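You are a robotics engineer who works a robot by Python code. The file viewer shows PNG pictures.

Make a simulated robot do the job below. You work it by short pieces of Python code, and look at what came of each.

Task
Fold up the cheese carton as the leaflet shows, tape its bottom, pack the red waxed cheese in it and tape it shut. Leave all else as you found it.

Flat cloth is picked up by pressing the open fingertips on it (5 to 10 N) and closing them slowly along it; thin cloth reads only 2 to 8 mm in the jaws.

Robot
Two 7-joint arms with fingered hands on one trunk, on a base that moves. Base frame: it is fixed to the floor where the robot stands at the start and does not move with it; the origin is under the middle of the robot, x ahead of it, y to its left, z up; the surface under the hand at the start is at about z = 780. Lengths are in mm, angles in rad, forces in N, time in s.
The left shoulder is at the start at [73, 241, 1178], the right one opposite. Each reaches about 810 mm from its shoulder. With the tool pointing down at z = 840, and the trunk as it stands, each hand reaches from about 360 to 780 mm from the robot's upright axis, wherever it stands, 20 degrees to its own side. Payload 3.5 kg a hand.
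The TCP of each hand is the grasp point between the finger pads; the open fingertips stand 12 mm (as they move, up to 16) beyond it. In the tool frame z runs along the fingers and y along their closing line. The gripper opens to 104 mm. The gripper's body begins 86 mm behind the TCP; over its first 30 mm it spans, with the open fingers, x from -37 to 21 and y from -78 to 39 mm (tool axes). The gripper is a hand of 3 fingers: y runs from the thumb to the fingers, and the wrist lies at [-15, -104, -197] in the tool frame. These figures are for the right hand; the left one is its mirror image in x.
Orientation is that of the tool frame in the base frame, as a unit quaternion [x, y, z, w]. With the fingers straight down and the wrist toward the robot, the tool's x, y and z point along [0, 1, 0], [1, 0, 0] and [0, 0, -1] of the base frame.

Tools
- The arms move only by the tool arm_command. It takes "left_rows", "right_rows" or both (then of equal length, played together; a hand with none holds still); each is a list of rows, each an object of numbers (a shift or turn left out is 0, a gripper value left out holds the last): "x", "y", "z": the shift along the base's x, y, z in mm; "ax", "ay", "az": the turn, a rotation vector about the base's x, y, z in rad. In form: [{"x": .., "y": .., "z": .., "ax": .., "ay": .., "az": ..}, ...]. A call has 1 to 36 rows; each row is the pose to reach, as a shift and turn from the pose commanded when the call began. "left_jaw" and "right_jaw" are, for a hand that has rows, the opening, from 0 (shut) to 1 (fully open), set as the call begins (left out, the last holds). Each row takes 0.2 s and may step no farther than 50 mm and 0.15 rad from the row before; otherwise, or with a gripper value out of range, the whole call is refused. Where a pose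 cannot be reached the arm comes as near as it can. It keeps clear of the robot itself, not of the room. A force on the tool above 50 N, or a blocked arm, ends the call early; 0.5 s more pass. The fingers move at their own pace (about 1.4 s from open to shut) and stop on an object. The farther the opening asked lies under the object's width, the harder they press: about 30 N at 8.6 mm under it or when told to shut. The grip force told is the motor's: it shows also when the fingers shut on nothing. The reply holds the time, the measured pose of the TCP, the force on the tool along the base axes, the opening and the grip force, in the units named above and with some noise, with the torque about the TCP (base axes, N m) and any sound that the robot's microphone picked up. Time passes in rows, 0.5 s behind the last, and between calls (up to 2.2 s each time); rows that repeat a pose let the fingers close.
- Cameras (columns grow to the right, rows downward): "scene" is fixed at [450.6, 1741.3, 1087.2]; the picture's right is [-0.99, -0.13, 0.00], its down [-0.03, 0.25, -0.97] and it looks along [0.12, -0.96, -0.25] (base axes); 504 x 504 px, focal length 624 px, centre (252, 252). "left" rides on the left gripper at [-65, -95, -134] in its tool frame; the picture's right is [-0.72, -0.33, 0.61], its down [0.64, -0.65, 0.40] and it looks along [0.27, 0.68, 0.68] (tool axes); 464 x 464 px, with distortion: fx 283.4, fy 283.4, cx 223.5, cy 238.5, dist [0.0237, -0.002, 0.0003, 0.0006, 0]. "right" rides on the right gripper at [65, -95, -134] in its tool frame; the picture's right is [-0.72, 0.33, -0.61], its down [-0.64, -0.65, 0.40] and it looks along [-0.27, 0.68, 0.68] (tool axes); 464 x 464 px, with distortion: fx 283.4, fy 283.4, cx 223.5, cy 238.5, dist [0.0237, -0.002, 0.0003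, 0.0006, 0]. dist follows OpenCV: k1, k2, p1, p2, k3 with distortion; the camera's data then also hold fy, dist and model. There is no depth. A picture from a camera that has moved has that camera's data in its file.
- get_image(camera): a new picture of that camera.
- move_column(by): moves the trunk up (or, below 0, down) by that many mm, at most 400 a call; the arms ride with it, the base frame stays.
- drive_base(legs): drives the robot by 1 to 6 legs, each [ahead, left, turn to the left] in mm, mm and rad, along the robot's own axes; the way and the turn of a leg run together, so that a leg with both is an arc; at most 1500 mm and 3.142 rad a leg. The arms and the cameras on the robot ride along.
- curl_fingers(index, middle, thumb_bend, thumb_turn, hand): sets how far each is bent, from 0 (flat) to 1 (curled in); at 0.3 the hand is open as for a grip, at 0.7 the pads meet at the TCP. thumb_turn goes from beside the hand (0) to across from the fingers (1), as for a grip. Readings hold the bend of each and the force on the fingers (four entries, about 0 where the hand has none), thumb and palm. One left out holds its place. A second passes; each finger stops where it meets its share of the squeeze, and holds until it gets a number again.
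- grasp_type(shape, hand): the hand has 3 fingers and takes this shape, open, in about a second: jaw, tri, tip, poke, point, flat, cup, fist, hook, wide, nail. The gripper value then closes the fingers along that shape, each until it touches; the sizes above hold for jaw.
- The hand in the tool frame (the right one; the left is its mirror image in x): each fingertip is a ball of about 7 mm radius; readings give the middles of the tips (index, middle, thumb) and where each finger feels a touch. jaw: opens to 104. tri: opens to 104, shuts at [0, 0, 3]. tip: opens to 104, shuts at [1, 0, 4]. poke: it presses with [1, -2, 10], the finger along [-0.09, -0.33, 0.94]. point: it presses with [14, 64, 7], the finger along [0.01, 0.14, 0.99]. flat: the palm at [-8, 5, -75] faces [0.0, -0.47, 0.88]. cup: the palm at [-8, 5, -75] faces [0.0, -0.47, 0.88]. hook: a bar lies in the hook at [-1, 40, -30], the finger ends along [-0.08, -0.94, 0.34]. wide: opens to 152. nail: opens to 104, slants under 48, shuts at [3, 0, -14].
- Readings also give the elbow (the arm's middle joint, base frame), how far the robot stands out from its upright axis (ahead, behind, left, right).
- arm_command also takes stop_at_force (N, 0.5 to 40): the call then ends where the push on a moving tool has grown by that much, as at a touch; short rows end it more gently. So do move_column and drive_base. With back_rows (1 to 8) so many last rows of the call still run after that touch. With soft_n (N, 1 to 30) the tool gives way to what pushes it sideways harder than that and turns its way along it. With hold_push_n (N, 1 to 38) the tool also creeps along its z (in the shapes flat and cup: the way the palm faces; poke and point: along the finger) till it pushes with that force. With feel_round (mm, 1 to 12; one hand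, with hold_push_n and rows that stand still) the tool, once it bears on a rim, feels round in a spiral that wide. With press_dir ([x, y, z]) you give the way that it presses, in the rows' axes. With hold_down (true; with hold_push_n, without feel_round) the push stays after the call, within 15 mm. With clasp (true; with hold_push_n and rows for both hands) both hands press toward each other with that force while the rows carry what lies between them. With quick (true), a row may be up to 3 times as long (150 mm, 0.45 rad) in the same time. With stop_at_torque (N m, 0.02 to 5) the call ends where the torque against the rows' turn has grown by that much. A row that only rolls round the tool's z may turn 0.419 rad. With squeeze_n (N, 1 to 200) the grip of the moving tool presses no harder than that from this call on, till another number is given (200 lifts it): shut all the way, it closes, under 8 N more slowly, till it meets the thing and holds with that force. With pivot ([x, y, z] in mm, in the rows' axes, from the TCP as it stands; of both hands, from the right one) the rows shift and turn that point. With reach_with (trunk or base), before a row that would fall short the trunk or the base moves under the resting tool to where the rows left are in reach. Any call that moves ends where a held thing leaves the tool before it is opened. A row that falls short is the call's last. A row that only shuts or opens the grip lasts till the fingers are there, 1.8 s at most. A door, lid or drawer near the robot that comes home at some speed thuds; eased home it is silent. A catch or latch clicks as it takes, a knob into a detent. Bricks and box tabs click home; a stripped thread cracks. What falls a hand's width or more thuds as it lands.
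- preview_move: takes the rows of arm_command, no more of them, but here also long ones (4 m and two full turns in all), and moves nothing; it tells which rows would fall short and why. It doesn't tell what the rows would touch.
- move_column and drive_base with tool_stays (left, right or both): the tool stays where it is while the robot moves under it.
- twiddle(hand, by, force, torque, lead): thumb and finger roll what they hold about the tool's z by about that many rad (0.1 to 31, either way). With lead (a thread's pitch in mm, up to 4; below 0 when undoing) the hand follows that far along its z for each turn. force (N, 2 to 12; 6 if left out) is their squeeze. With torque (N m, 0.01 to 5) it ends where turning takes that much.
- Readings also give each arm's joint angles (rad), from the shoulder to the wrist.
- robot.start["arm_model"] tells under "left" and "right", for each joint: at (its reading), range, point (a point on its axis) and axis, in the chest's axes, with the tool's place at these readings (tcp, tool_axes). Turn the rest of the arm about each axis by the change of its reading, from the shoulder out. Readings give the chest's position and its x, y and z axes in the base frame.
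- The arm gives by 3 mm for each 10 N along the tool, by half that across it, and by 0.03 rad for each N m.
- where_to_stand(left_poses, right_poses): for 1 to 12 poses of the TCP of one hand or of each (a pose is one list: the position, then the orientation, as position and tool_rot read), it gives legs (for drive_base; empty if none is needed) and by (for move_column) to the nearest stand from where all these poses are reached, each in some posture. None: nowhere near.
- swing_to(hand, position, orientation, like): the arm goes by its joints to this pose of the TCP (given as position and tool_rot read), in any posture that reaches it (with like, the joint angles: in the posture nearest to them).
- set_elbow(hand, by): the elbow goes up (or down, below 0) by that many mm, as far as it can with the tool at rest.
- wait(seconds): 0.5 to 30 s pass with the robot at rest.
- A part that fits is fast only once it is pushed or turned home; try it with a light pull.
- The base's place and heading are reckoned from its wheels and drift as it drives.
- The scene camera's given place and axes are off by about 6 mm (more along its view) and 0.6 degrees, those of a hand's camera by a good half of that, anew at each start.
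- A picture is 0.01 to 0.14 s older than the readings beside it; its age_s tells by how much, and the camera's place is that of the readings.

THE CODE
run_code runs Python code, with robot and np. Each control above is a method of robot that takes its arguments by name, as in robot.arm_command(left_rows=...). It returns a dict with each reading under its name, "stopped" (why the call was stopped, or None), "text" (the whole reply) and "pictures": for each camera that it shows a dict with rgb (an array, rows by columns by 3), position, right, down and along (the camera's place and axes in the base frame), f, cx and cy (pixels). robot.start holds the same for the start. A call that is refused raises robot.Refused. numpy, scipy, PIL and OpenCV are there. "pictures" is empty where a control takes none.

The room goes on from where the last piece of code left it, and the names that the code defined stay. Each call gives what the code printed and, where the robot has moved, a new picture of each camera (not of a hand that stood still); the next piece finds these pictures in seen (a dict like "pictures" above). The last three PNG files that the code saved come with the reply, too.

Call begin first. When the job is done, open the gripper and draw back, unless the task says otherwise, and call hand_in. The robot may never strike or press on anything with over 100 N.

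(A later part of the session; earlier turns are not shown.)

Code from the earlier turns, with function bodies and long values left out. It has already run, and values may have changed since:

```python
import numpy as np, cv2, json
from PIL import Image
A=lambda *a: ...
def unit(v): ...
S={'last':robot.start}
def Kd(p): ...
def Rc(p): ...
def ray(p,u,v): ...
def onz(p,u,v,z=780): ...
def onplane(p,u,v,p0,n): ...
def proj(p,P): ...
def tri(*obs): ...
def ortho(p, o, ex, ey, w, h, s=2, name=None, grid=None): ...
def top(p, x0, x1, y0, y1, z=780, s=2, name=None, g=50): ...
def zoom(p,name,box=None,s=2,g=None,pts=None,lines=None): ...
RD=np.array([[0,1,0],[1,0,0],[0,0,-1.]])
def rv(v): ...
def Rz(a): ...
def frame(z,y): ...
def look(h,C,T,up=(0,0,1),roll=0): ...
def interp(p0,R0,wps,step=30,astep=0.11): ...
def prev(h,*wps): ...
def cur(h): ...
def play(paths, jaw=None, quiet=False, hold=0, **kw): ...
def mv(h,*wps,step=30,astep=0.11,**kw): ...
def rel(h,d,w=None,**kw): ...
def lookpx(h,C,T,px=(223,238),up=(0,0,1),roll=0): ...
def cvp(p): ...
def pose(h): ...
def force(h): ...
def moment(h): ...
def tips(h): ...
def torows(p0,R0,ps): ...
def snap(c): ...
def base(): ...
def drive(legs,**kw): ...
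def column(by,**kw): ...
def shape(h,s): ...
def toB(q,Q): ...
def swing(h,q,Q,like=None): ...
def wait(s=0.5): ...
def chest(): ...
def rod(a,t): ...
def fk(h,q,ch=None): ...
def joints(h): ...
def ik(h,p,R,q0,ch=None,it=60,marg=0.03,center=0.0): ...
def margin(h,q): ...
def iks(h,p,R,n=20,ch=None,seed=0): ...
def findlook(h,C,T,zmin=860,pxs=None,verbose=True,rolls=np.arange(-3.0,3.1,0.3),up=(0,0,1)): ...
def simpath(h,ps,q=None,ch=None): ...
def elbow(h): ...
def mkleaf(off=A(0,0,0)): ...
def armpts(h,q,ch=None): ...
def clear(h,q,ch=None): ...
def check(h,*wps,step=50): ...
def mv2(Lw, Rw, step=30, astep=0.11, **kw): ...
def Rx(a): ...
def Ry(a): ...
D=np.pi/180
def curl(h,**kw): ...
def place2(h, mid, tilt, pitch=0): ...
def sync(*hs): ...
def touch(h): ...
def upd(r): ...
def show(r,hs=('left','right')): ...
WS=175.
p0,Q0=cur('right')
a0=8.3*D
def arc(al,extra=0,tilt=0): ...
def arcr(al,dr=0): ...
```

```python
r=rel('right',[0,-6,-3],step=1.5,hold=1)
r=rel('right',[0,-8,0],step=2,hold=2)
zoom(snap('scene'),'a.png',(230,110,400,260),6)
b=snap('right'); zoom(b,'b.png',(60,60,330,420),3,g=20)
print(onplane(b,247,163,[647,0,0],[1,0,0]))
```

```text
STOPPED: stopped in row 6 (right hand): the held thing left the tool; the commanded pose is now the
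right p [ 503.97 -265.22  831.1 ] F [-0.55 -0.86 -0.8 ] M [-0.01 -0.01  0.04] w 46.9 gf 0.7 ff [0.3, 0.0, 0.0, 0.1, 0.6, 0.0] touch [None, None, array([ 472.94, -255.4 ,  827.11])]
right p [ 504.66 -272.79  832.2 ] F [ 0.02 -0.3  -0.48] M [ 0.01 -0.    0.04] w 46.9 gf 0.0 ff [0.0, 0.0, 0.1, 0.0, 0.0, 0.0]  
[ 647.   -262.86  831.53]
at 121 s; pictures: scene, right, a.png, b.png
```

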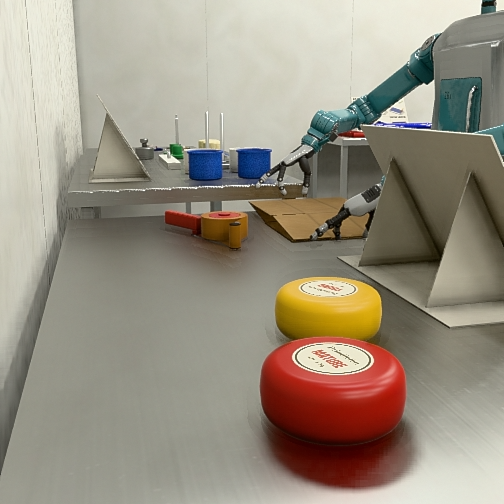

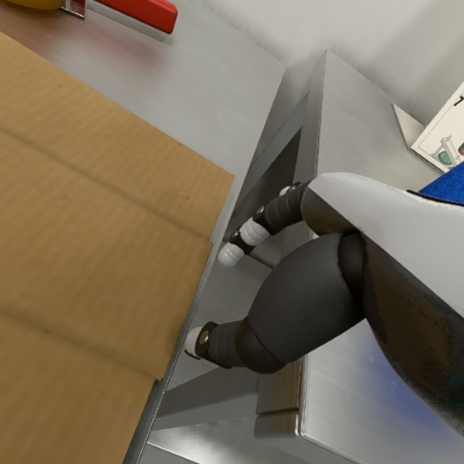

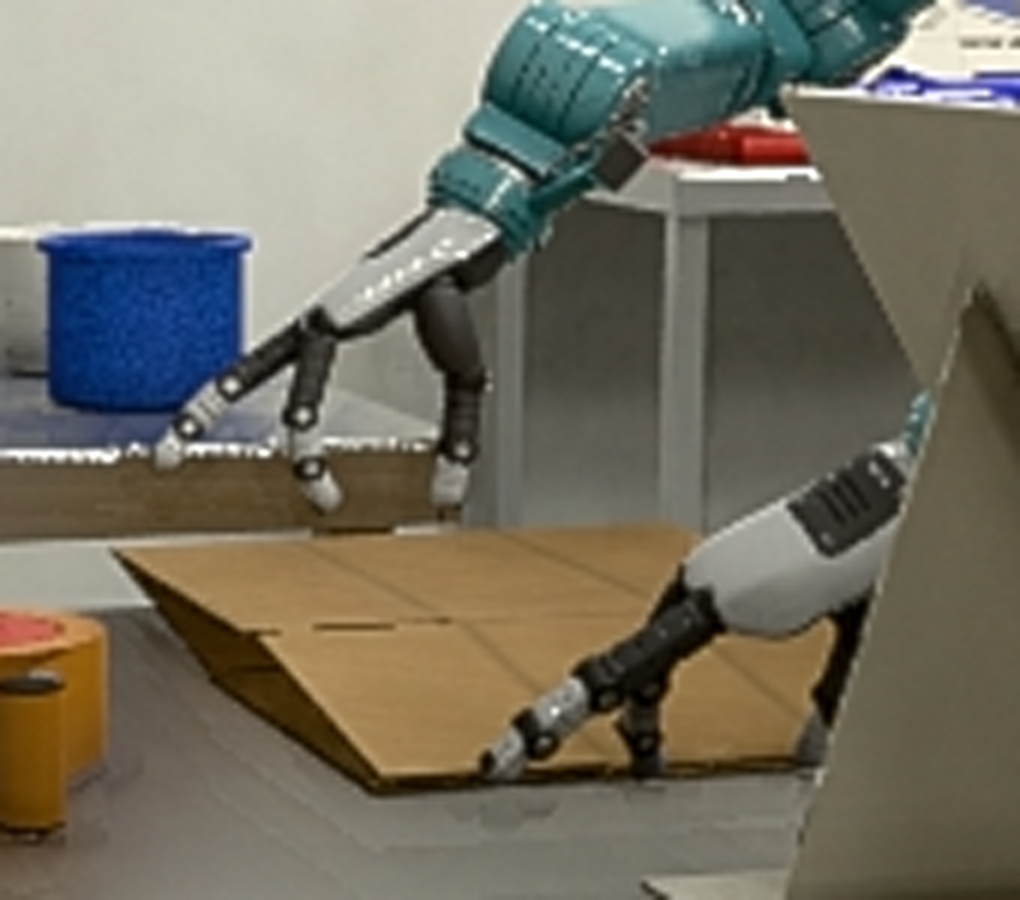

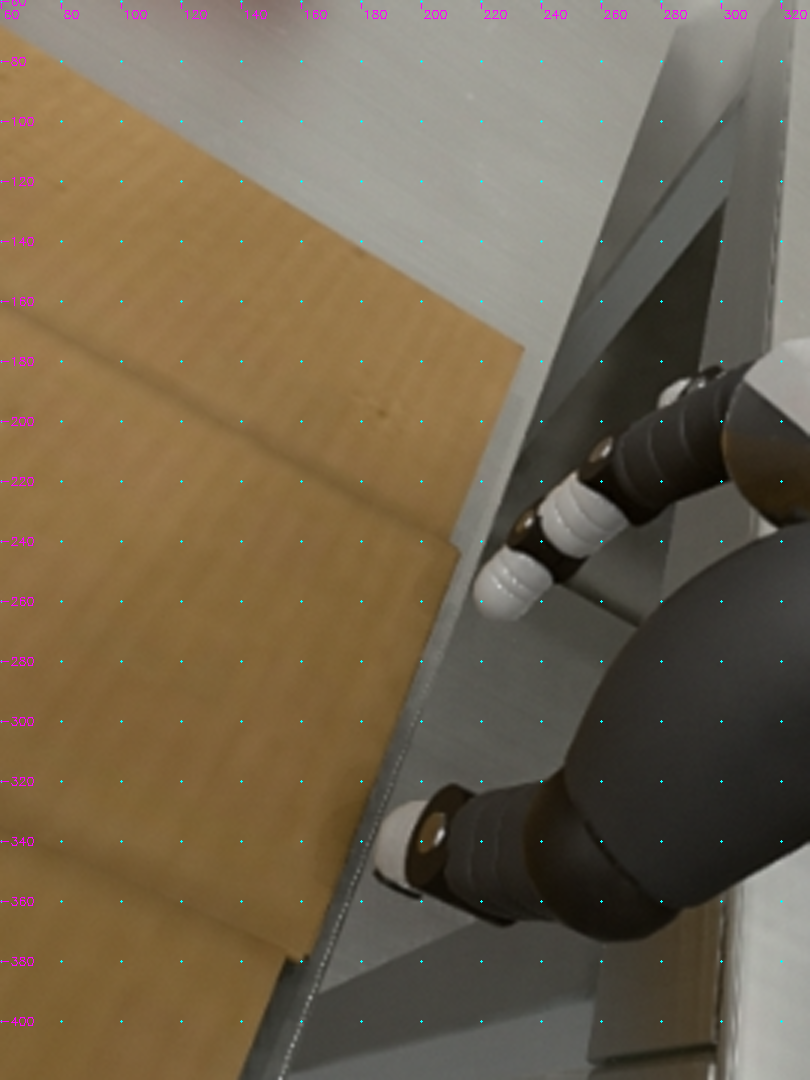

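```python
print(onplane(b,234,175,[647,0,0],[1,0,0]))
sync(); qr,Qr=place2('right',[504,-274,792],12*D)
mv('right',(qr,Qr),step=8,quiet=True)
r=rel('right',[0,24,0],step=2,stop_at_force=1.5); show(r,['left']); print(S['last'].get('right_touch'))
```

```text
[ 647.   -259.28  812.5 ]
STOPPED: stopped in row 8 (right hand): the force on the tool changed by as much as was asked; the 
right p [ 503.34 -267.66  793.  ] F [0.07 0.19 0.7 ] M [ 0.05 -0.02  0.01] w 46.9 gf 0.6 ff [0.2, 0.0, 0.0, 0.0, 0.3, 0.0]  
STOPPED: stopped in row 8 (right hand): the force on the tool changed by as much as was asked; the 
left p [502.86 170.48 790.7 ] F [0.81 0.97 1.1 ] M [-0.03 -0.02  0.  ] w 52.6 gf 0.4 ff [0.3, 0.1, 0.0, 0.0, 0.8, 0.1] touch [array([537.86, 159.57, 784.08]), None, array([465.67, 158.89, 785.02])]
None
at 125 s; pictures: scene, right
```

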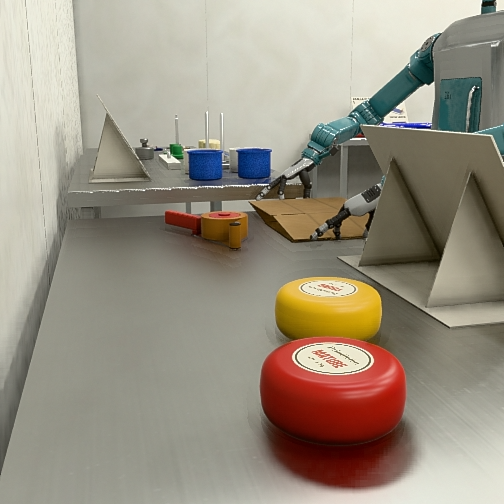

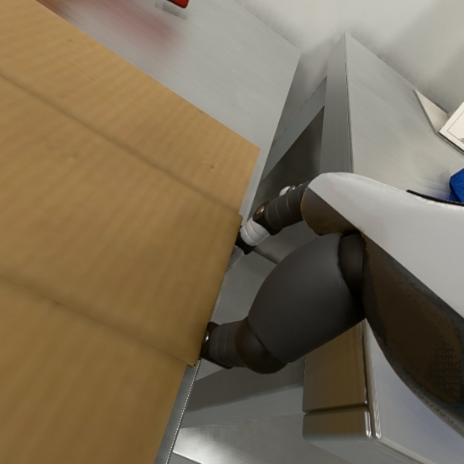

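```python
sync(); p0,Q0=cur('right'); c0=A(505,-259.5,811); a0=9.7*D
def arc(al,dr=0,tilt=0):
    c=c0+A(0,WS*(np.cos(a0)-np.cos(al)),WS*(np.sin(al)-np.sin(a0)))+dr*A(0,-np.cos(al),np.sin(al)); R=Rx(tilt)
    return c+R@(p0-c0),R@Q0
r=play({'right':[arc(a0,-2),arc(a0,-4)]+[arc(a*D,-4,-(a-10)*0.15*D) for a in np.arange(12,50.1,2)]},hold=1); show({},['left']); print(S['last'].get('right_touch'))
zoom(snap('scene'),'a.png',(230,90,400,260),6)
```

```text
note right: off by [-0.29 -4.28  3.84] mm, 0.009 rad
right p [ 503.04 -211.19  899.3 ] F [-0.45 -5.83  4.3 ] M [ 0.1  -0.02 -0.11] w 47.3 gf 3.9 ff [4.1, 0.1, 0.1, 0.0, 3.0, 0.0] touch [array([ 542.05, -203.45,  912.61]), None, array([ 467.57, -204.6 ,  913.06])]
left p [501.82 173.03 791.6 ] F [-0.37  5.94  0.6 ] M [ 0.03 -0.01  0.06] w 52.6 gf 4.6 ff [5.1, 0.0, 0.0, 0.1, 3.2, 0.0] touch [array([537.28, 166.62, 785.6 ]), None, array([464.96, 165.33, 785.59])]
[[12.3, 38.4, -11.5], None, [5.1, -35.7, -13.8]]
at 129 s; pictures: scene, right, a.png
```

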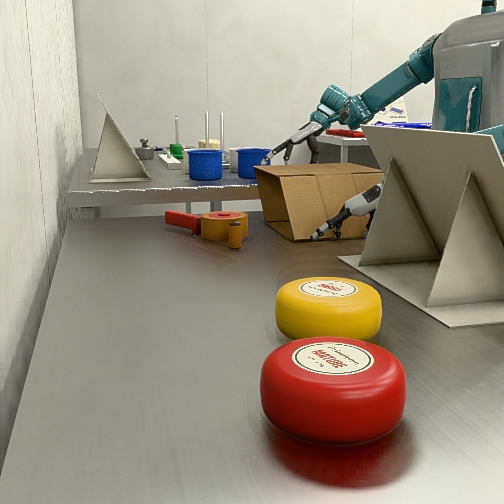

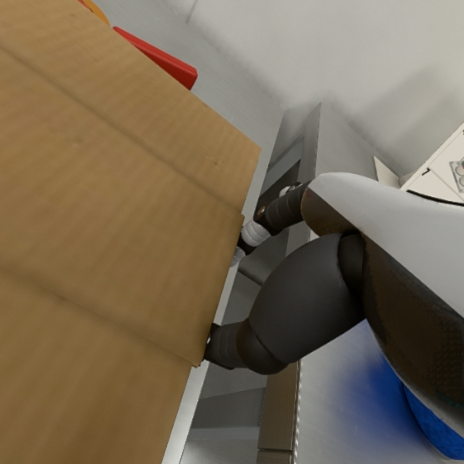

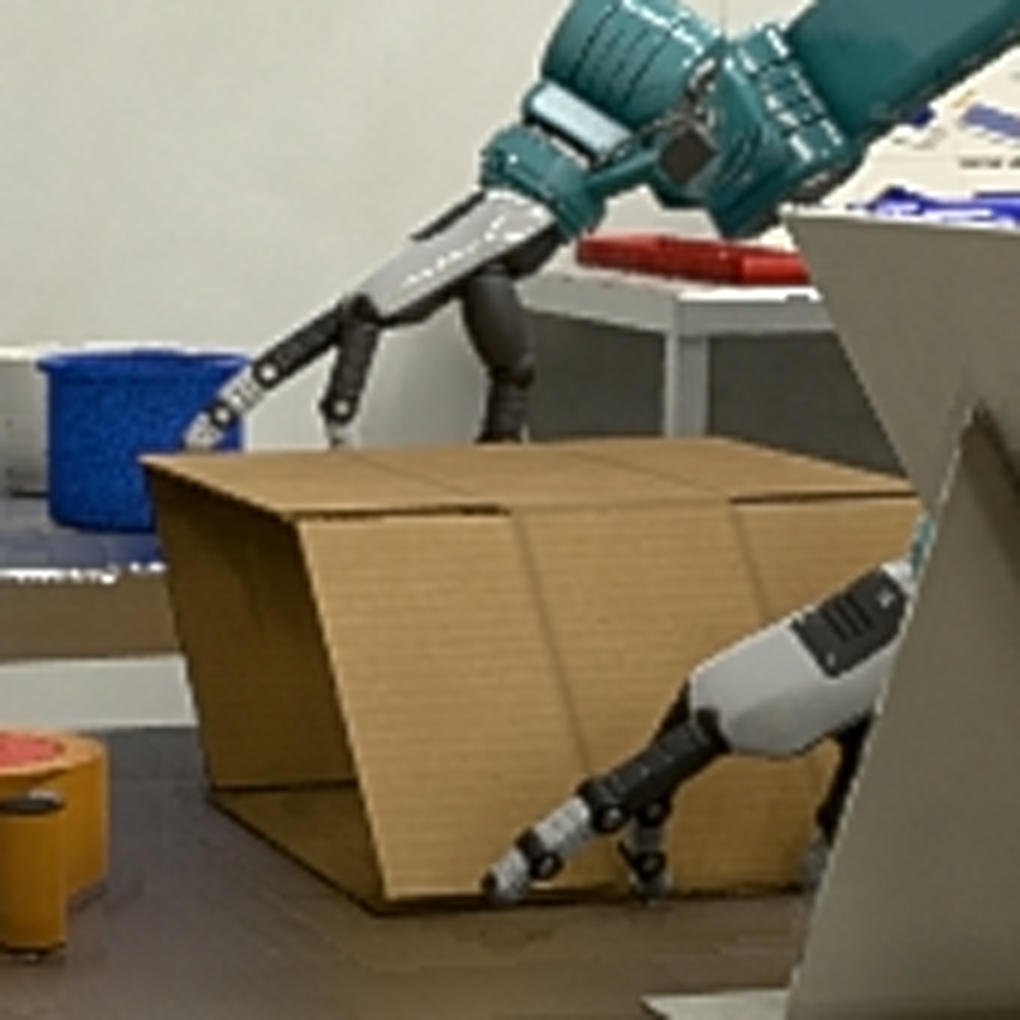

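```python
p0,Q0=cur('right'); a0=49*D
pm=pose('right')[0]; c0=A(505,-204,913)+(p0-pm)
r=play({'right':[arc(a*D,0,-(a-49)*1.0*D) for a in np.arange(51,82.1,1.55)]},hold=1); show({},['left']); print(S['last'].get('right_touch'),pose('right')[1][:,2])
zoom(snap('scene'),'a.png',(230,70,420,260),5)
```

```text
right p [ 503.21 -121.63  945.2 ] F [-0.17 -1.54  3.5 ] M [0.06 0.03 0.01] w 47.1 gf 1.8 ff [0.9, 0.1, 0.0, 0.0, 2.1, 0.1] touch [array([ 544.85, -100.82,  961.42]), None, array([ 464.75, -101.27,  961.23])]
left p [501.92 171.38 791.7 ] F [-0.25  2.67 -0.5 ] M [0.05 0.   0.02] w 53.0 gf 2.1 ff [2.4, 0.0, 0.0, 0.1, 1.7, 0.0] touch [array([535.49, 164.12, 784.58]), None, array([467.47, 163.11, 786.22])]
[[14.7, 41.1, -22.9], None, [7.9, -38.7, -24.3]] [ 0.02 -0.45 -0.89]
at 134 s; pictures: scene, right, a.png
```

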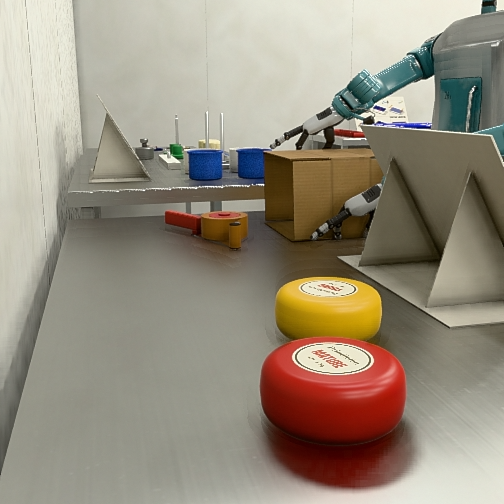

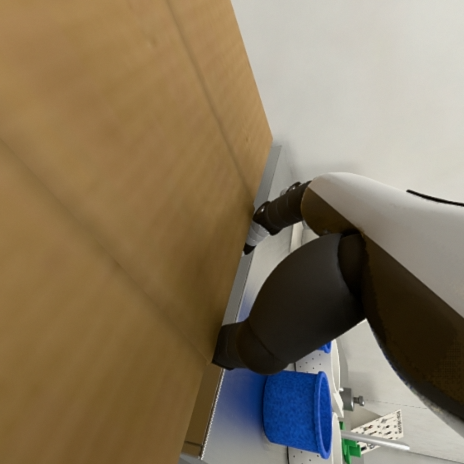

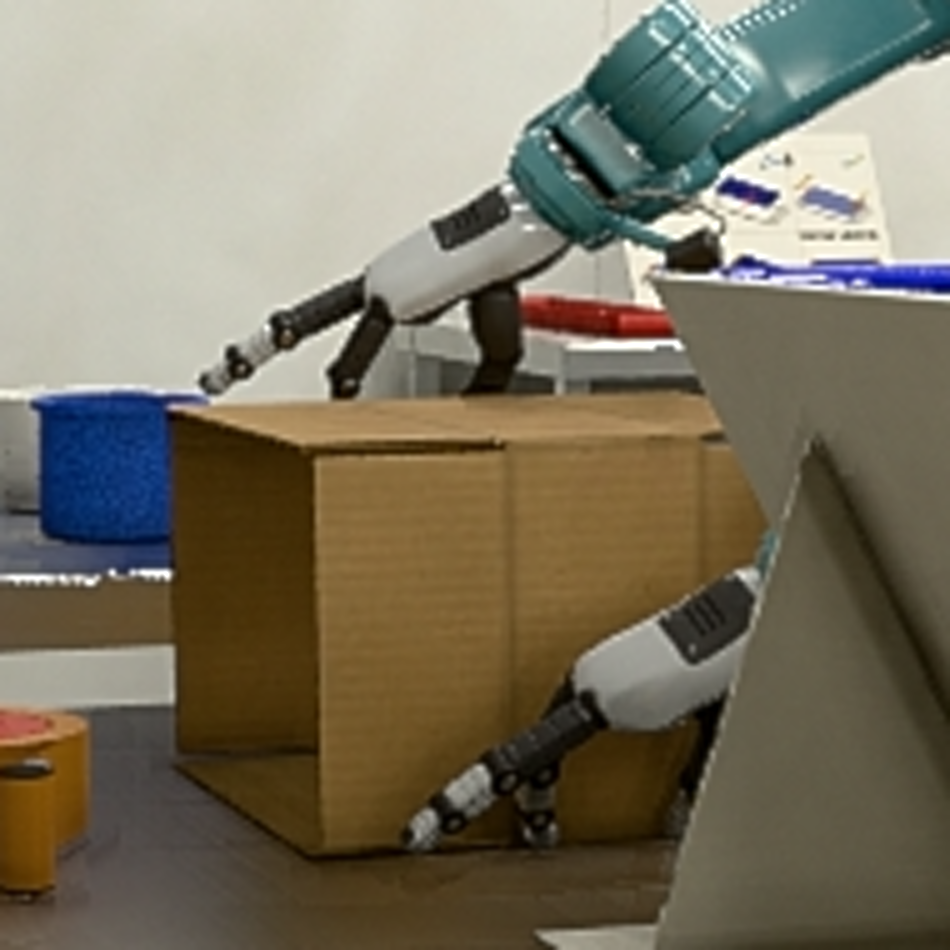

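```python
p0,Q0=cur('right'); a0=83*D; pm=pose('right')[0]; c0=A(505,-101,961)+(p0-pm); WS=178.
r=play({'right':[arc(83*D,-1,-3*D),arc(83.5*D,-2,-6*D),arc(84*D,-3.5,-8*D),arc(84*D,-5,-8*D)]},hold=2); show({},['left']); print(S['last'].get('right_touch'))
r=rel('left',[0,7,2],step=1.5,hold=2); show(r,['right'])
```

```text
note right: off by [ 1.45 -0.55  3.79] mm, 0.013 rad
right p [ 504.79 -121.7   945.  ] F [ 0.09 -1.67  4.63] M [0.18 0.08 0.04] w 47.1 gf 2.4 ff [1.3, 0.0, 0.0, 0.0, 3.0, 0.0] touch [array([546.77, -94.97, 962.5 ]), None, array([465.8 , -96.56, 962.66])]
left p [501.85 171.2  791.7 ] F [ 0.27  3.97 -0.04] M [-0.02 -0.01 -0.01] w 53.0 gf 2.1 ff [2.4, 0.1, 0.0, 0.0, 2.0, 0.0] touch [array([536.38, 164.8 , 785.44]), None, array([467.17, 163.87, 787.8 ])]
[[15.5, 41.4, -28.8], None, [7.6, -39.2, -29.5]]
STOPPED: stopped in row 5 (left hand): the held thing left the tool; the commanded pose is now the 
left p [502.91 173.36 793.4 ] F [ 0.19 -0.61  0.3 ] M [ 0.01 -0.   -0.02] w 53.0 gf 0.5 ff [0.0, 0.1, 0.1, 0.0, 0.6, 0.0] touch [None, None, array([465.65, 161.  , 786.78])]
STOPPED: stopped in row 5 (left hand): the held thing left the tool; the commanded pose is now the 
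right p [ 504.74 -122.11  945.  ] F [-0.09 -0.5   1.2 ] M [0.02 0.02 0.02] w 47.3 gf 0.9 ff [0.3, 0.0, 0.0, 0.0, 1.3, 0.0] touch [None, None, array([464.25, -95.17, 961.97])]
at 137 s; pictures: scene, right
```

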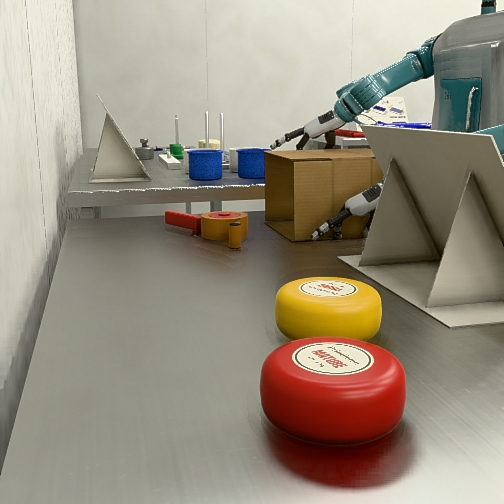

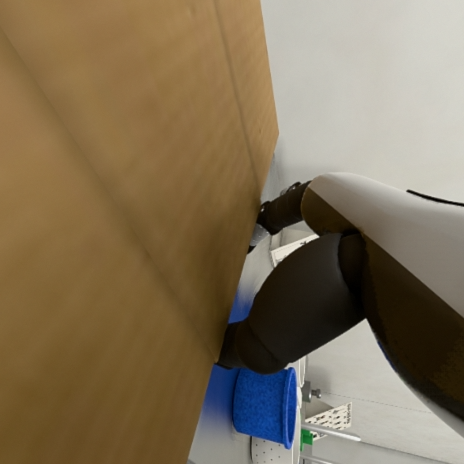

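```python
sync()
for i in range(3):
    r=rel('right',[0,-10,1],step=2.5,hold=2)
b=snap('right'); s=snap('scene')
zoom(s,'a.png',(230,70,420,260),5,g=10)
```

```text
right p [ 503.42 -130.72  945.  ] F [ 0.28 -0.76  0.47] M [0.02 0.03 0.  ] w 46.6 gf 0.0 ff [0.0, 0.1, 0.0, 0.0, 0.6, 0.1] touch [None, None, array([ 463.94, -103.51,  961.96])]
right p [ 504.17 -140.35  946.4 ] F [ 0.13 -0.73 -0.32] M [-0.01  0.   -0.02] w 46.6 gf 0.8 ff [0.0, 0.1, 0.0, 0.0, 0.7, 0.0] touch [None, None, array([ 464.45, -114.47,  961.23])]
right p [ 503.61 -150.87  946.8 ] F [ 0.12 -0.81  0.09] M [ 0.02 -0.03  0.03] w 46.6 gf 0.1 ff [0.1, 0.0, 0.1, 0.1, 0.6, 0.0] touch [None, None, array([ 465.17, -126.95,  958.4 ])]
at 141 s; pictures: scene, right, a.png
```

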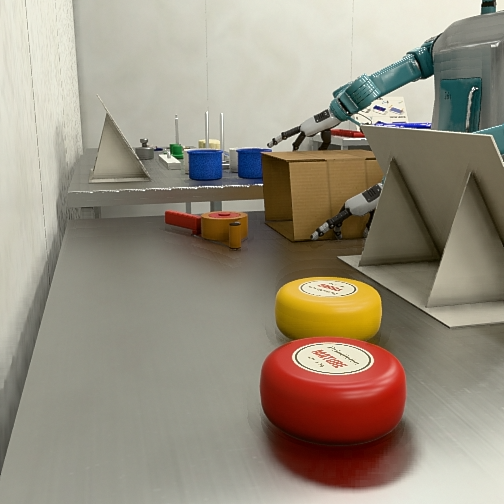

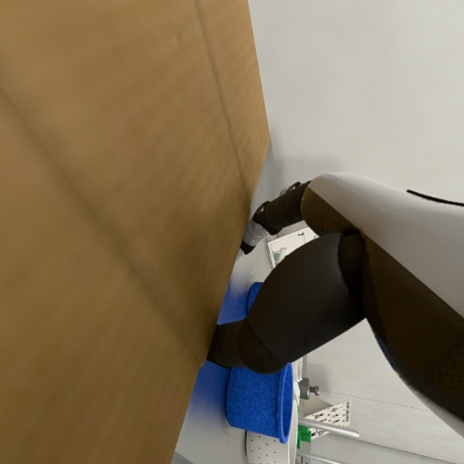

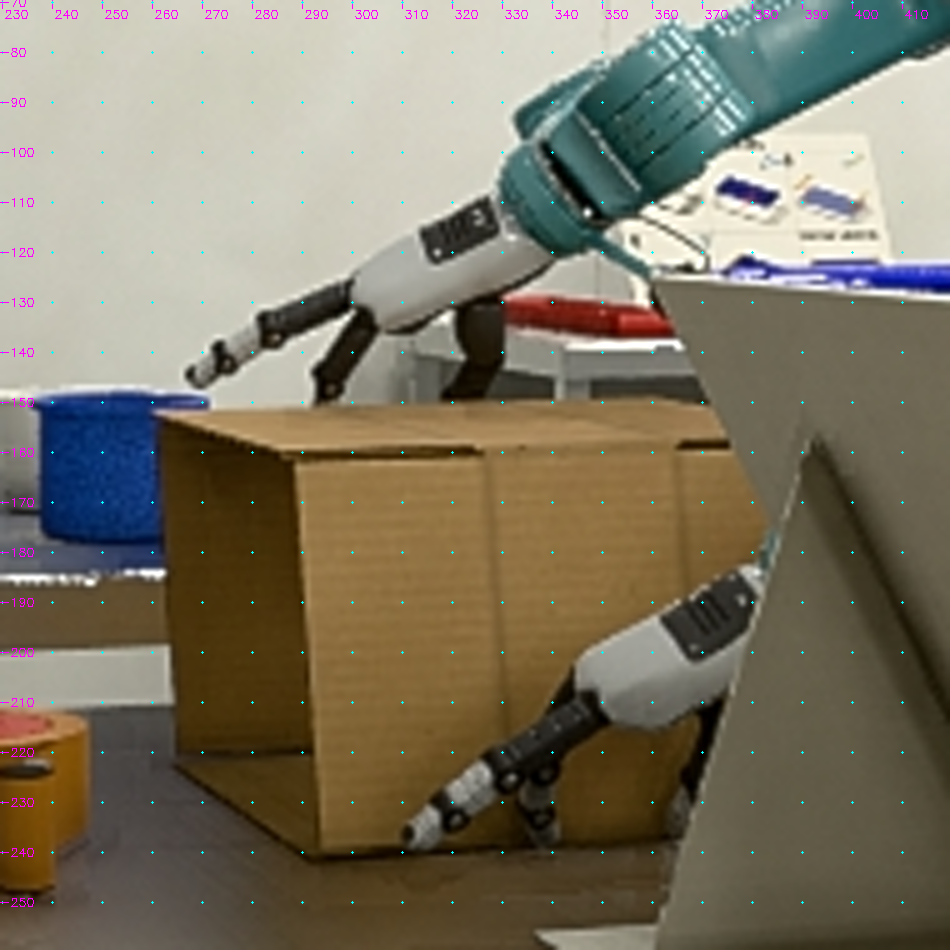

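```python
sync()
pl,Ql=cur('left'); pr,Qr=cur('right')
mv2([(pl+A(0,-5,0),None),(pl+A(0,-45,0),None),(pl+A(0,-85,0),None)],[(pr+A(0,5,0),None),(pr+A(0,-20,0),None),(pr+A(0,-52,-1),None)],step=5,hold=2)
zoom(snap('scene'),'a.png',(230,70,420,260),5,g=10)
```

```text
left p [502.71  89.5  793.7 ] F [-0.08  0.91  0.17] M [ 0.   -0.02 -0.05] w 53.0 gf 0.5 ff [0.2, 0.0, 0.1, 0.0, 0.9, 0.0] touch [None, None, array([465.39,  77.94, 787.33])]
right p [ 504.55 -203.19  947.2 ] F [-0.12 -1.2   1.27] M [0.06 0.03 0.01] w 46.6 gf 1.0 ff [0.4, 0.0, 0.1, 0.0, 1.7, 0.0] touch [array([ 544.86, -176.95,  963.08]), None, array([ 465.15, -177.34,  963.61])]
at 145 s; pictures: scene, right, left, a.png
```

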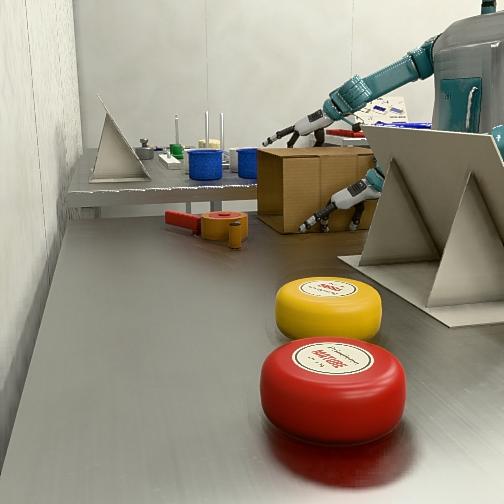

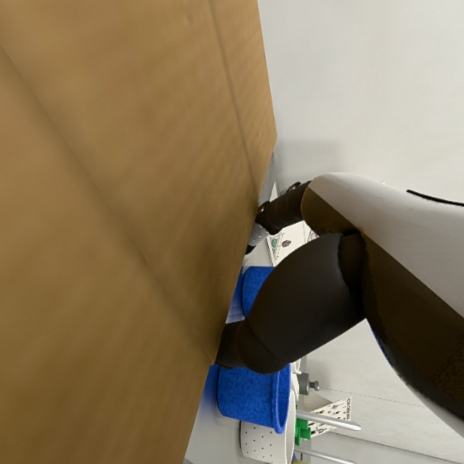

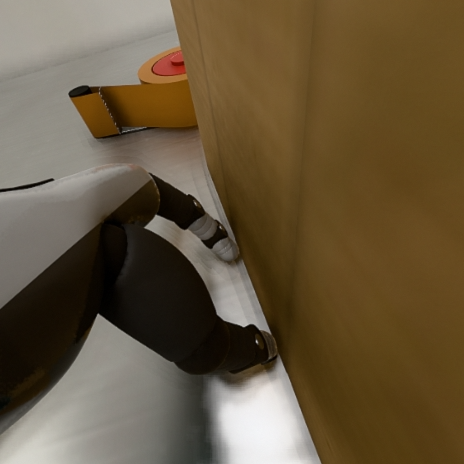

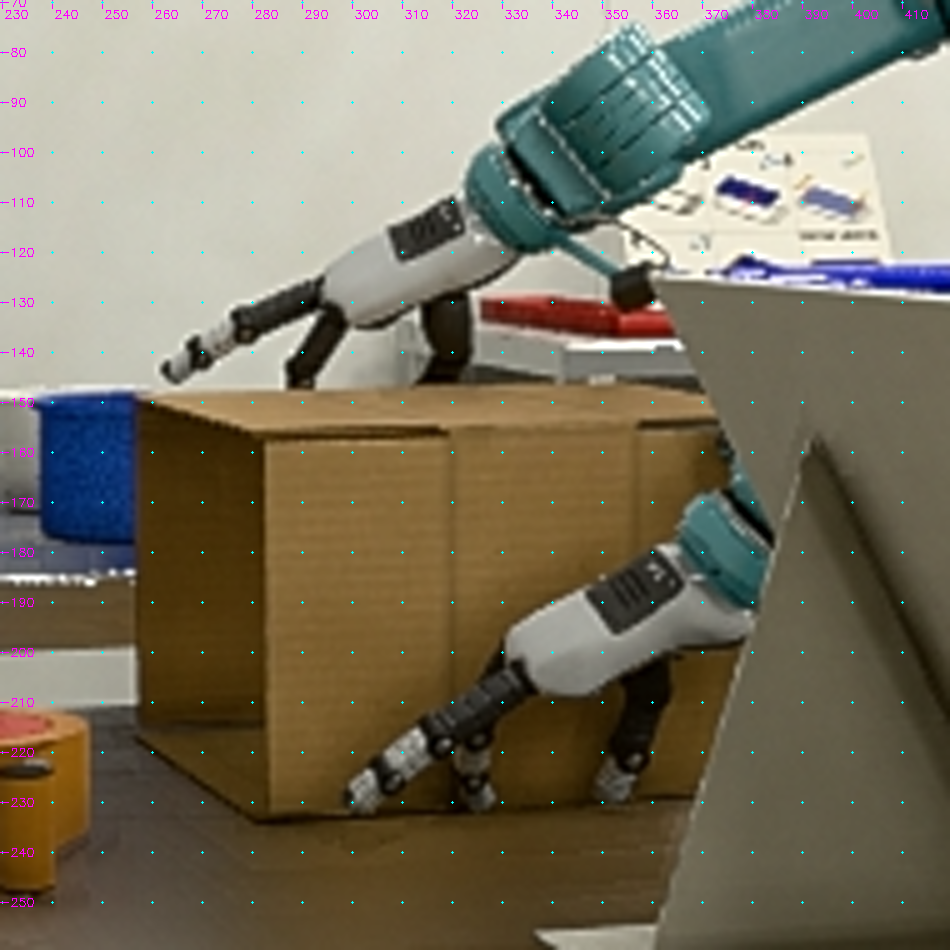

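```python
rel('right',[0,2,-4],step=1,hold=2)
def safe(f,*a,**k):
    # repeat an absolute move that ended only because a light touch was lost
    for i in range(4):
        r=f(*a,**k)
        if not (r['stopped'] and 'left the tool' in r['stopped']): break
    return r
pl,Ql=cur('left')
r=safe(mv,'left',(pl+A(0,15,4),None),step=3,hold=1); show(r,['right'])
```

```text
right p [ 504.47 -201.76  942.4 ] F [-0.27 -1.25  2.19] M [0.12 0.04 0.04] w 46.6 gf 1.4 ff [0.6, 0.0, 0.0, 0.0, 1.8, 0.1] touch [array([ 545.67, -171.59,  966.55]), None, array([ 465.56, -173.69,  961.73])]
left p [501.98 103.31 797.4 ] F [ 0.36 -0.46 -0.2 ] M [ 0.02  0.05 -0.03] w 52.6 gf 0.1 ff [0.0, 0.0, 0.1, 0.0, 0.0, 0.0]  
right p [ 504.34 -201.82  942.3 ] F [-0.22 -1.95  2.6 ] M [0.11 0.06 0.01] w 46.6 gf 1.0 ff [0.7, 0.0, 0.1, 0.1, 1.6, 0.1] touch [array([ 545.86, -171.07,  965.13]), None, array([ 463.9 , -173.19,  962.82])]
at 148 s; pictures: scene, right, left
```

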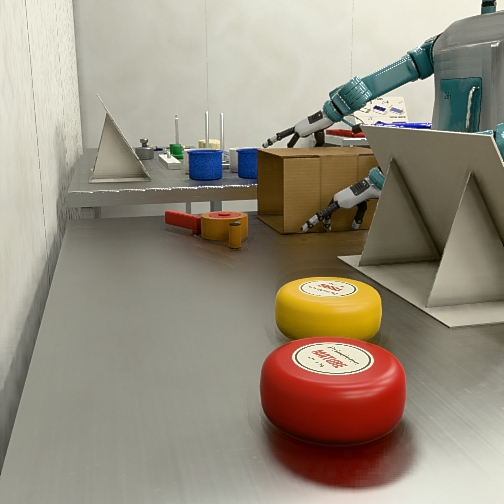

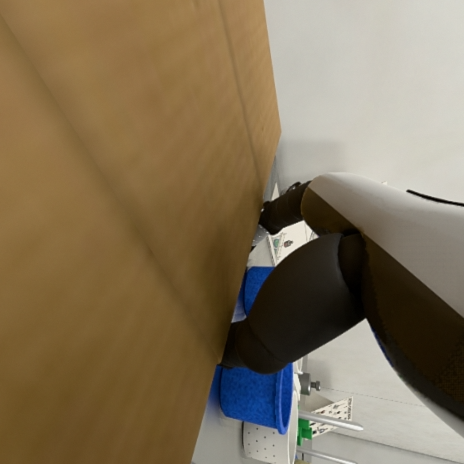

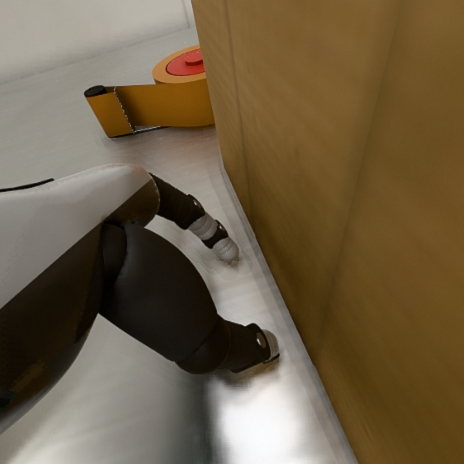

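```python
pl,Ql=cur('left')
w=[(pl+A(0,35,30),Ql),(A(490,170,900),Rx(-15*D)@RD),(A(480,190,1060),Rx(-5*D)@RD)]
check('left',*w); mv('left',*w,quiet=True); print(clear('left',joints('left')))
p0,Q0=cur('right'); a0=90*D; pm=pose('right')[0]; c0=A(505,-172,963)+(p0-pm); WS=180.
r=play({'right':[arc(a*D,-min(2,(a-90)*0.2),0) for a in np.arange(92,120.1,2)]},hold=1); print(S['last'].get('right_touch'))
zoom(snap('scene'),'a.png',(230,70,420,260),5,g=10)
```

```text
left maxerr 0.0 0.0 margin 0.42 clear leaf/table [66 70] q [ 1.26  1.06 -0.95  2.09  1.04 -1.43  0.94] elbow [ 199.53  422.84 1171.09]
    every row is in reach
(104, 311)
right p [ 503.91 -112.67  915.9 ] F [0.37 0.39 1.2 ] M [ 0.07  0.02 -0.03] w 46.6 gf 0.7 ff [0.3, 0.1, 0.0, 0.1, 0.7, 0.0] touch [array([544.72, -78.45, 940.88]), None, array([462.9 , -79.09, 941.  ])]
[[17.3, 40.3, -39.2], None, [10.1, -41.2, -40.5]]
at 154 s; pictures: scene, right, left, a.png
```

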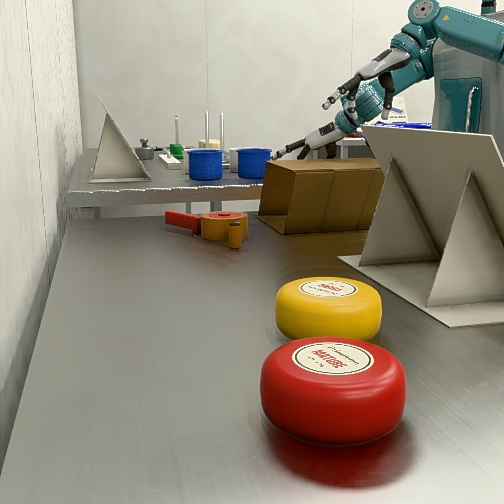

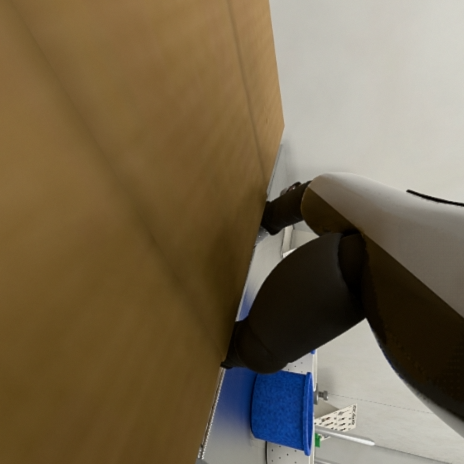

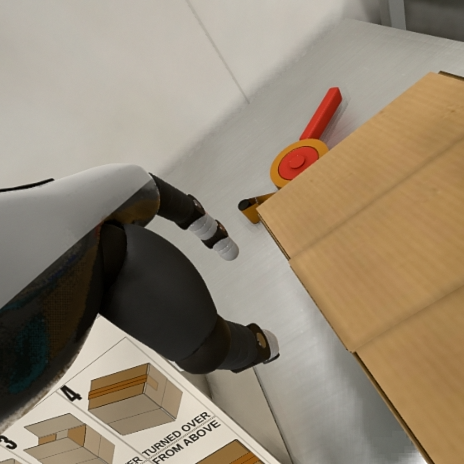

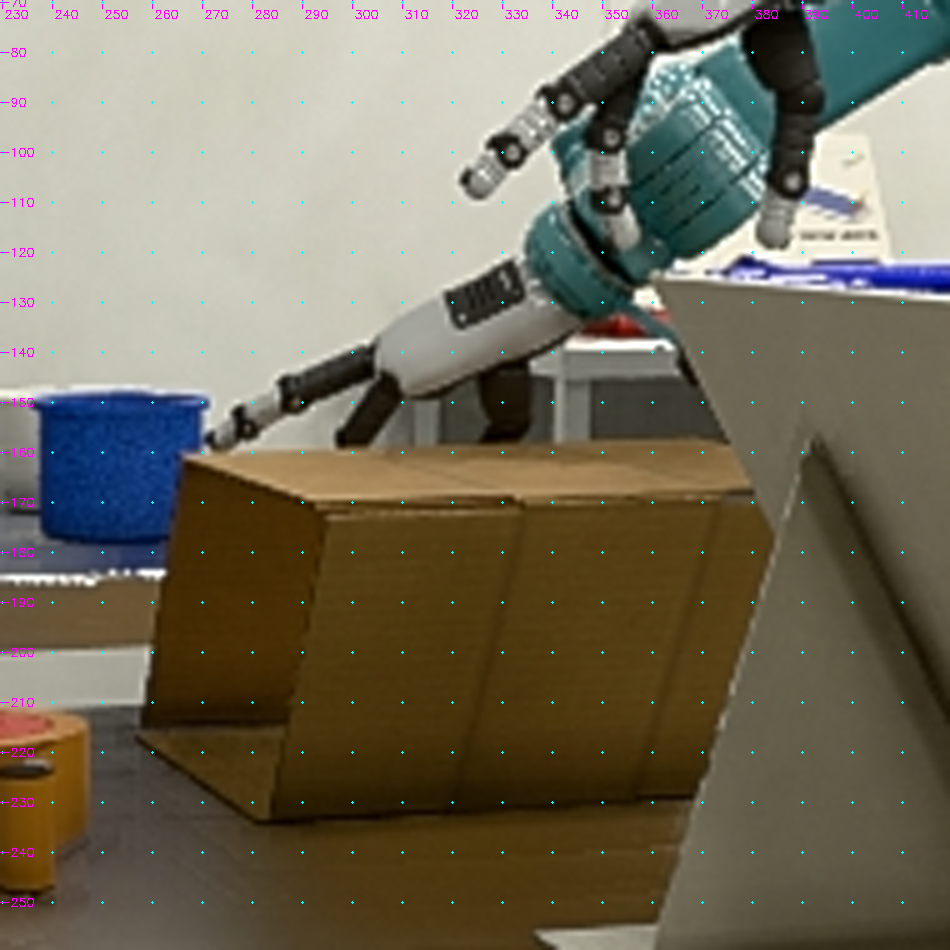

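```python
for a in (112,104,96,88,80):
    r=play({'right':[arc((a+d)*D,2,0) for d in (6,4,2,0)]},hold=2); print(a,S['last'].get('right_touch'))
    if not touch('right') and max(S['last']['right_finger forces'])<0.2: break
a_=snap('left'); zoom(a_,'b.png',(230,40,464,464),2.4,g=20)
zoom(snap('scene'),'a.png',(230,70,420,260),5,g=10)
```

```text
STOPPED: stopped in row 3 (right hand): the held thing left the tool; the commanded pose is now the
right p [ 504.8  -113.98  922.  ] F [ 0.21 -0.83  0.6 ] M [0.02 0.03 0.01] w 46.6 gf 0.6 ff [0.2, 0.0, 0.0, 0.0, 0.3, 0.0] touch [None, None, array([463.59, -82.53, 945.04])]
112 [None, None, [9.5, -41.4, -37.6]]
right p [ 501.99 -159.15  938.5 ] F [ 0.2  -0.42  0.27] M [ 0.01  0.01 -0.01] w 46.6 gf 0.1 ff [0.1, 0.0, 0.0, 0.1, 0.2, 0.0]  
104 None
right p [ 503.01 -183.48  944.2 ] F [-0.13 -0.4   0.11] M [0.02 0.01 0.01] w 46.6 gf 0.2 ff [0.1, 0.0, 0.0, 0.0, 0.2, 0.0]  
96 None
right p [ 502.26 -208.52  944.4 ] F [-0.16 -0.24  0.17] M [0.   0.   0.03] w 46.6 gf 0.0 ff [0.0, 0.0, 0.0, 0.1, 0.0, 0.0]  
88 None
at 159 s; pictures: scene, right, b.png, a.png
```

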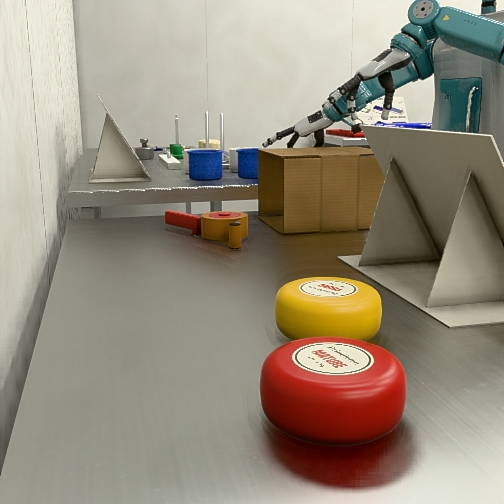

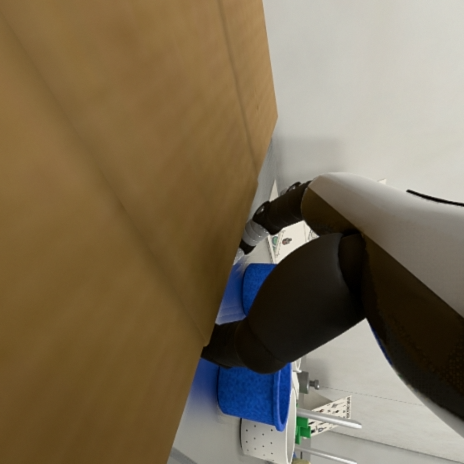

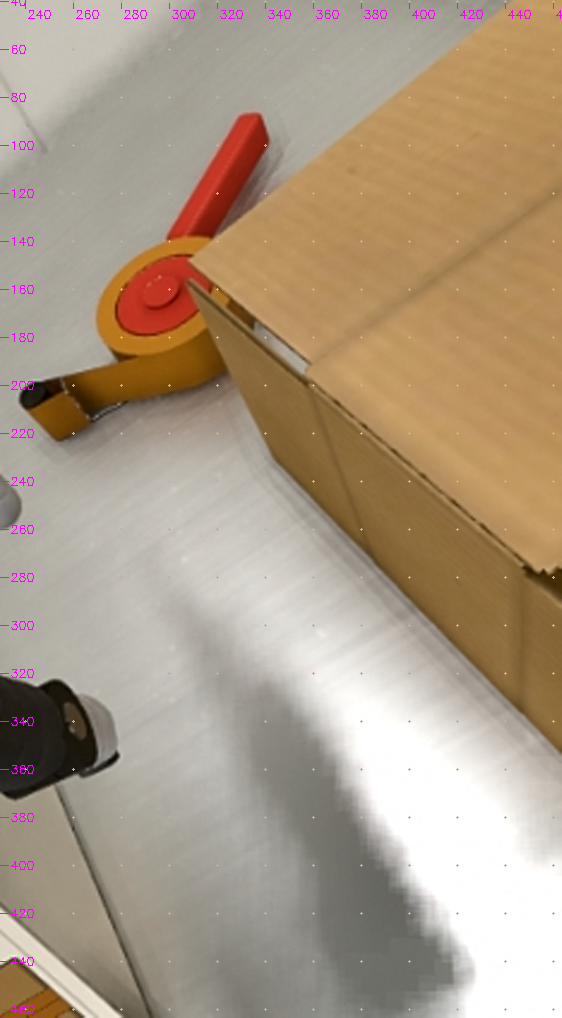

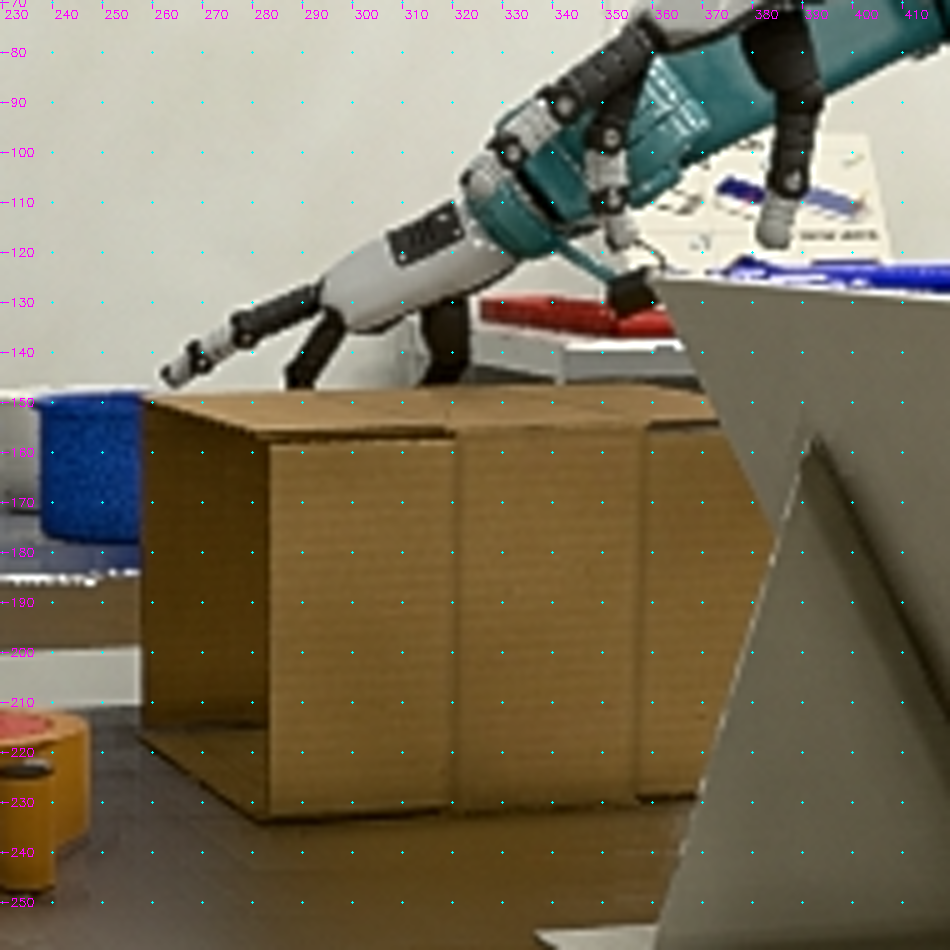

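```python
sync(); rel('right',[0,-25,8],step=5,quiet=True); wait(3)
a_=snap('left')
def lean(a_):
    im=ortho(a_,[645,160,1000],[0,-1,0],[0,0,-1],160,240,4).copy()
    for y in range(0,160,20): cv2.line(im,((160-y)*4,0),((160-y)*4,960),(0,255,255),1); cv2.putText(im,str(y),((160-y)*4+2,12),0,0.4,(255,0,255),1)
    for z in range(780,1000,20): cv2.putText(im,str(z),(2,(1000-z)*4),0,0.4,(255,0,255),1)
    Image.fromarray(im).save('b.png')
lean(a_)
```

```text
left p [ 479.53  191.29 1059.5 ] F [ 0.01 -0.08 -0.09] M [ 0.    0.   -0.02] w 52.6 gf 0.1 ff [0.1, 0.1, 0.1, 0.0, 0.0, 0.1]  
right p [ 502.16 -233.82  952.3 ] F [ 0.13 -0.1   0.01] M [ 0.01 -0.    0.04] w 46.6 gf 0.0 ff [0.1, 0.1, 0.0, 0.0, 0.0, 0.0]
at 164 s; pictures: scene, right, b.png
```

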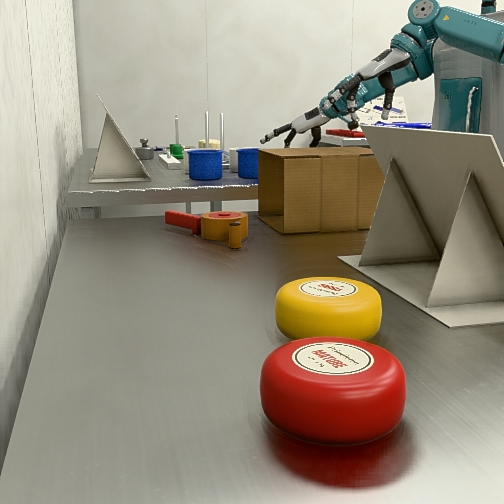

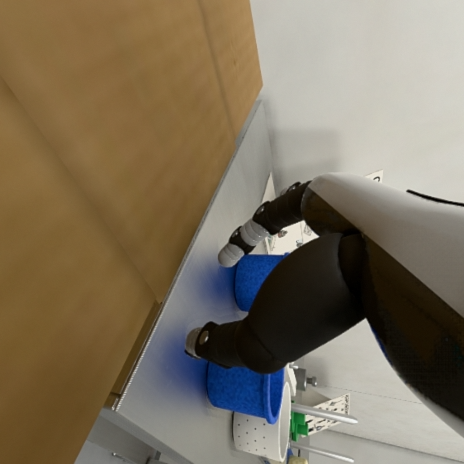

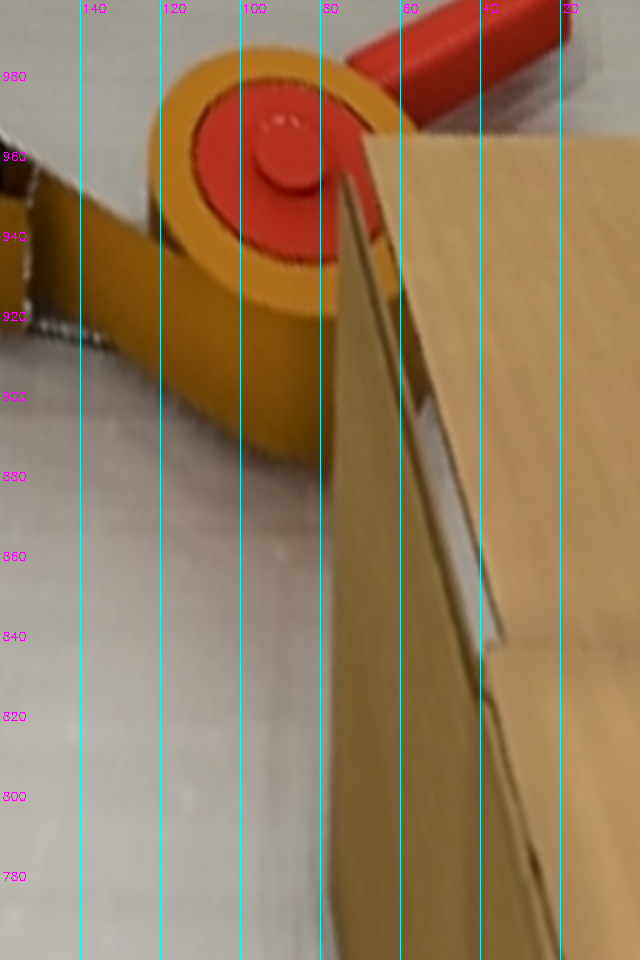

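```python
sync(); p,Q=cur('right')
mv('right',(p+A(0,-25,40),Q),(A(500,-280,1060),RD),quiet=True)
mv2([(A(500,170,1100),RD)],[(A(500,-280,1100),RD)],jaw=0.6,quiet=True)
drive([[-150,20,0]])
print(chest()[0])
def FL(pitch): return frame([np.cos(pitch),0,-np.sin(pitch)],[0,-1,0])
def FR(pitch): return frame([np.cos(pitch),0,-np.sin(pitch)],[0,1,0])
for pitch,P in((15*D,[385,0,871]),(60*D,[400,0,1000]),(105*D,[490,0,1045])):
    print(pitch/D)
    for o in iks('left',A(P)+A(0,75,0),FL(pitch),n=12)[:3]: print('L',o)
```

```text
left p [ 352.26  185.88 1100.8 ] F [-0.34  0.24 -0.3 ] M [-0.01  0.01 -0.01] w 63.6 gf 0.1 ff [0.0, 0.0, 0.0, 0.0, 0.0, 0.0]  
right p [ 352.61 -262.2  1100.7 ] F [-0.02 -0.32 -0.5 ] M [ 0.   -0.02  0.01] w 63.8 gf 0.1 ff [0.1, 0.0, 0.0, 0.0, 0.0, 0.0]  
base [-169.52  -52.9    -0.  ]
[-127.87  -50.69 1227.2 ]
14.999999999999998
L (array([ 0.31,  0.56, -0.66,  1.73,  0.66, -0.18, -1.51]), 0.785443423354292, array([-32.56, 334.07, 969.32]))
L (array([ 0.63,  0.75, -1.15,  1.73, -0.89, -0.24,  0.33]), 0.7854207323920372, array([  19.67,  376.6 , 1023.24]))
L (array([ 0.14,  0.23, -0.25,  1.73, -2.06,  0.5 ,  0.86]), 0.6300557091499969, array([-72.05, 251.2 , 930.38]))
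59.99999999999999
L (array([ 1.25,  0.73, -1.12,  1.71,  1.37, -0.96, -0.9 ]), 0.8065721171530402, array([ 116.6 ,  372.51, 1134.89]))
L (array([ 1.08,  0.65, -0.86,  1.71, -1.88,  1.12,  2.19]), 0.80634038137926, array([ 111.9 ,  354.23, 1096.33]))
L (array([ 1.78,  0.77, -1.86,  1.71, -1.45,  0.54,  2.27]), 0.709293325508358, array([ 128.32,  379.25, 1239.58]))
105.0
at 169 s; pictures: scene, right, left
```

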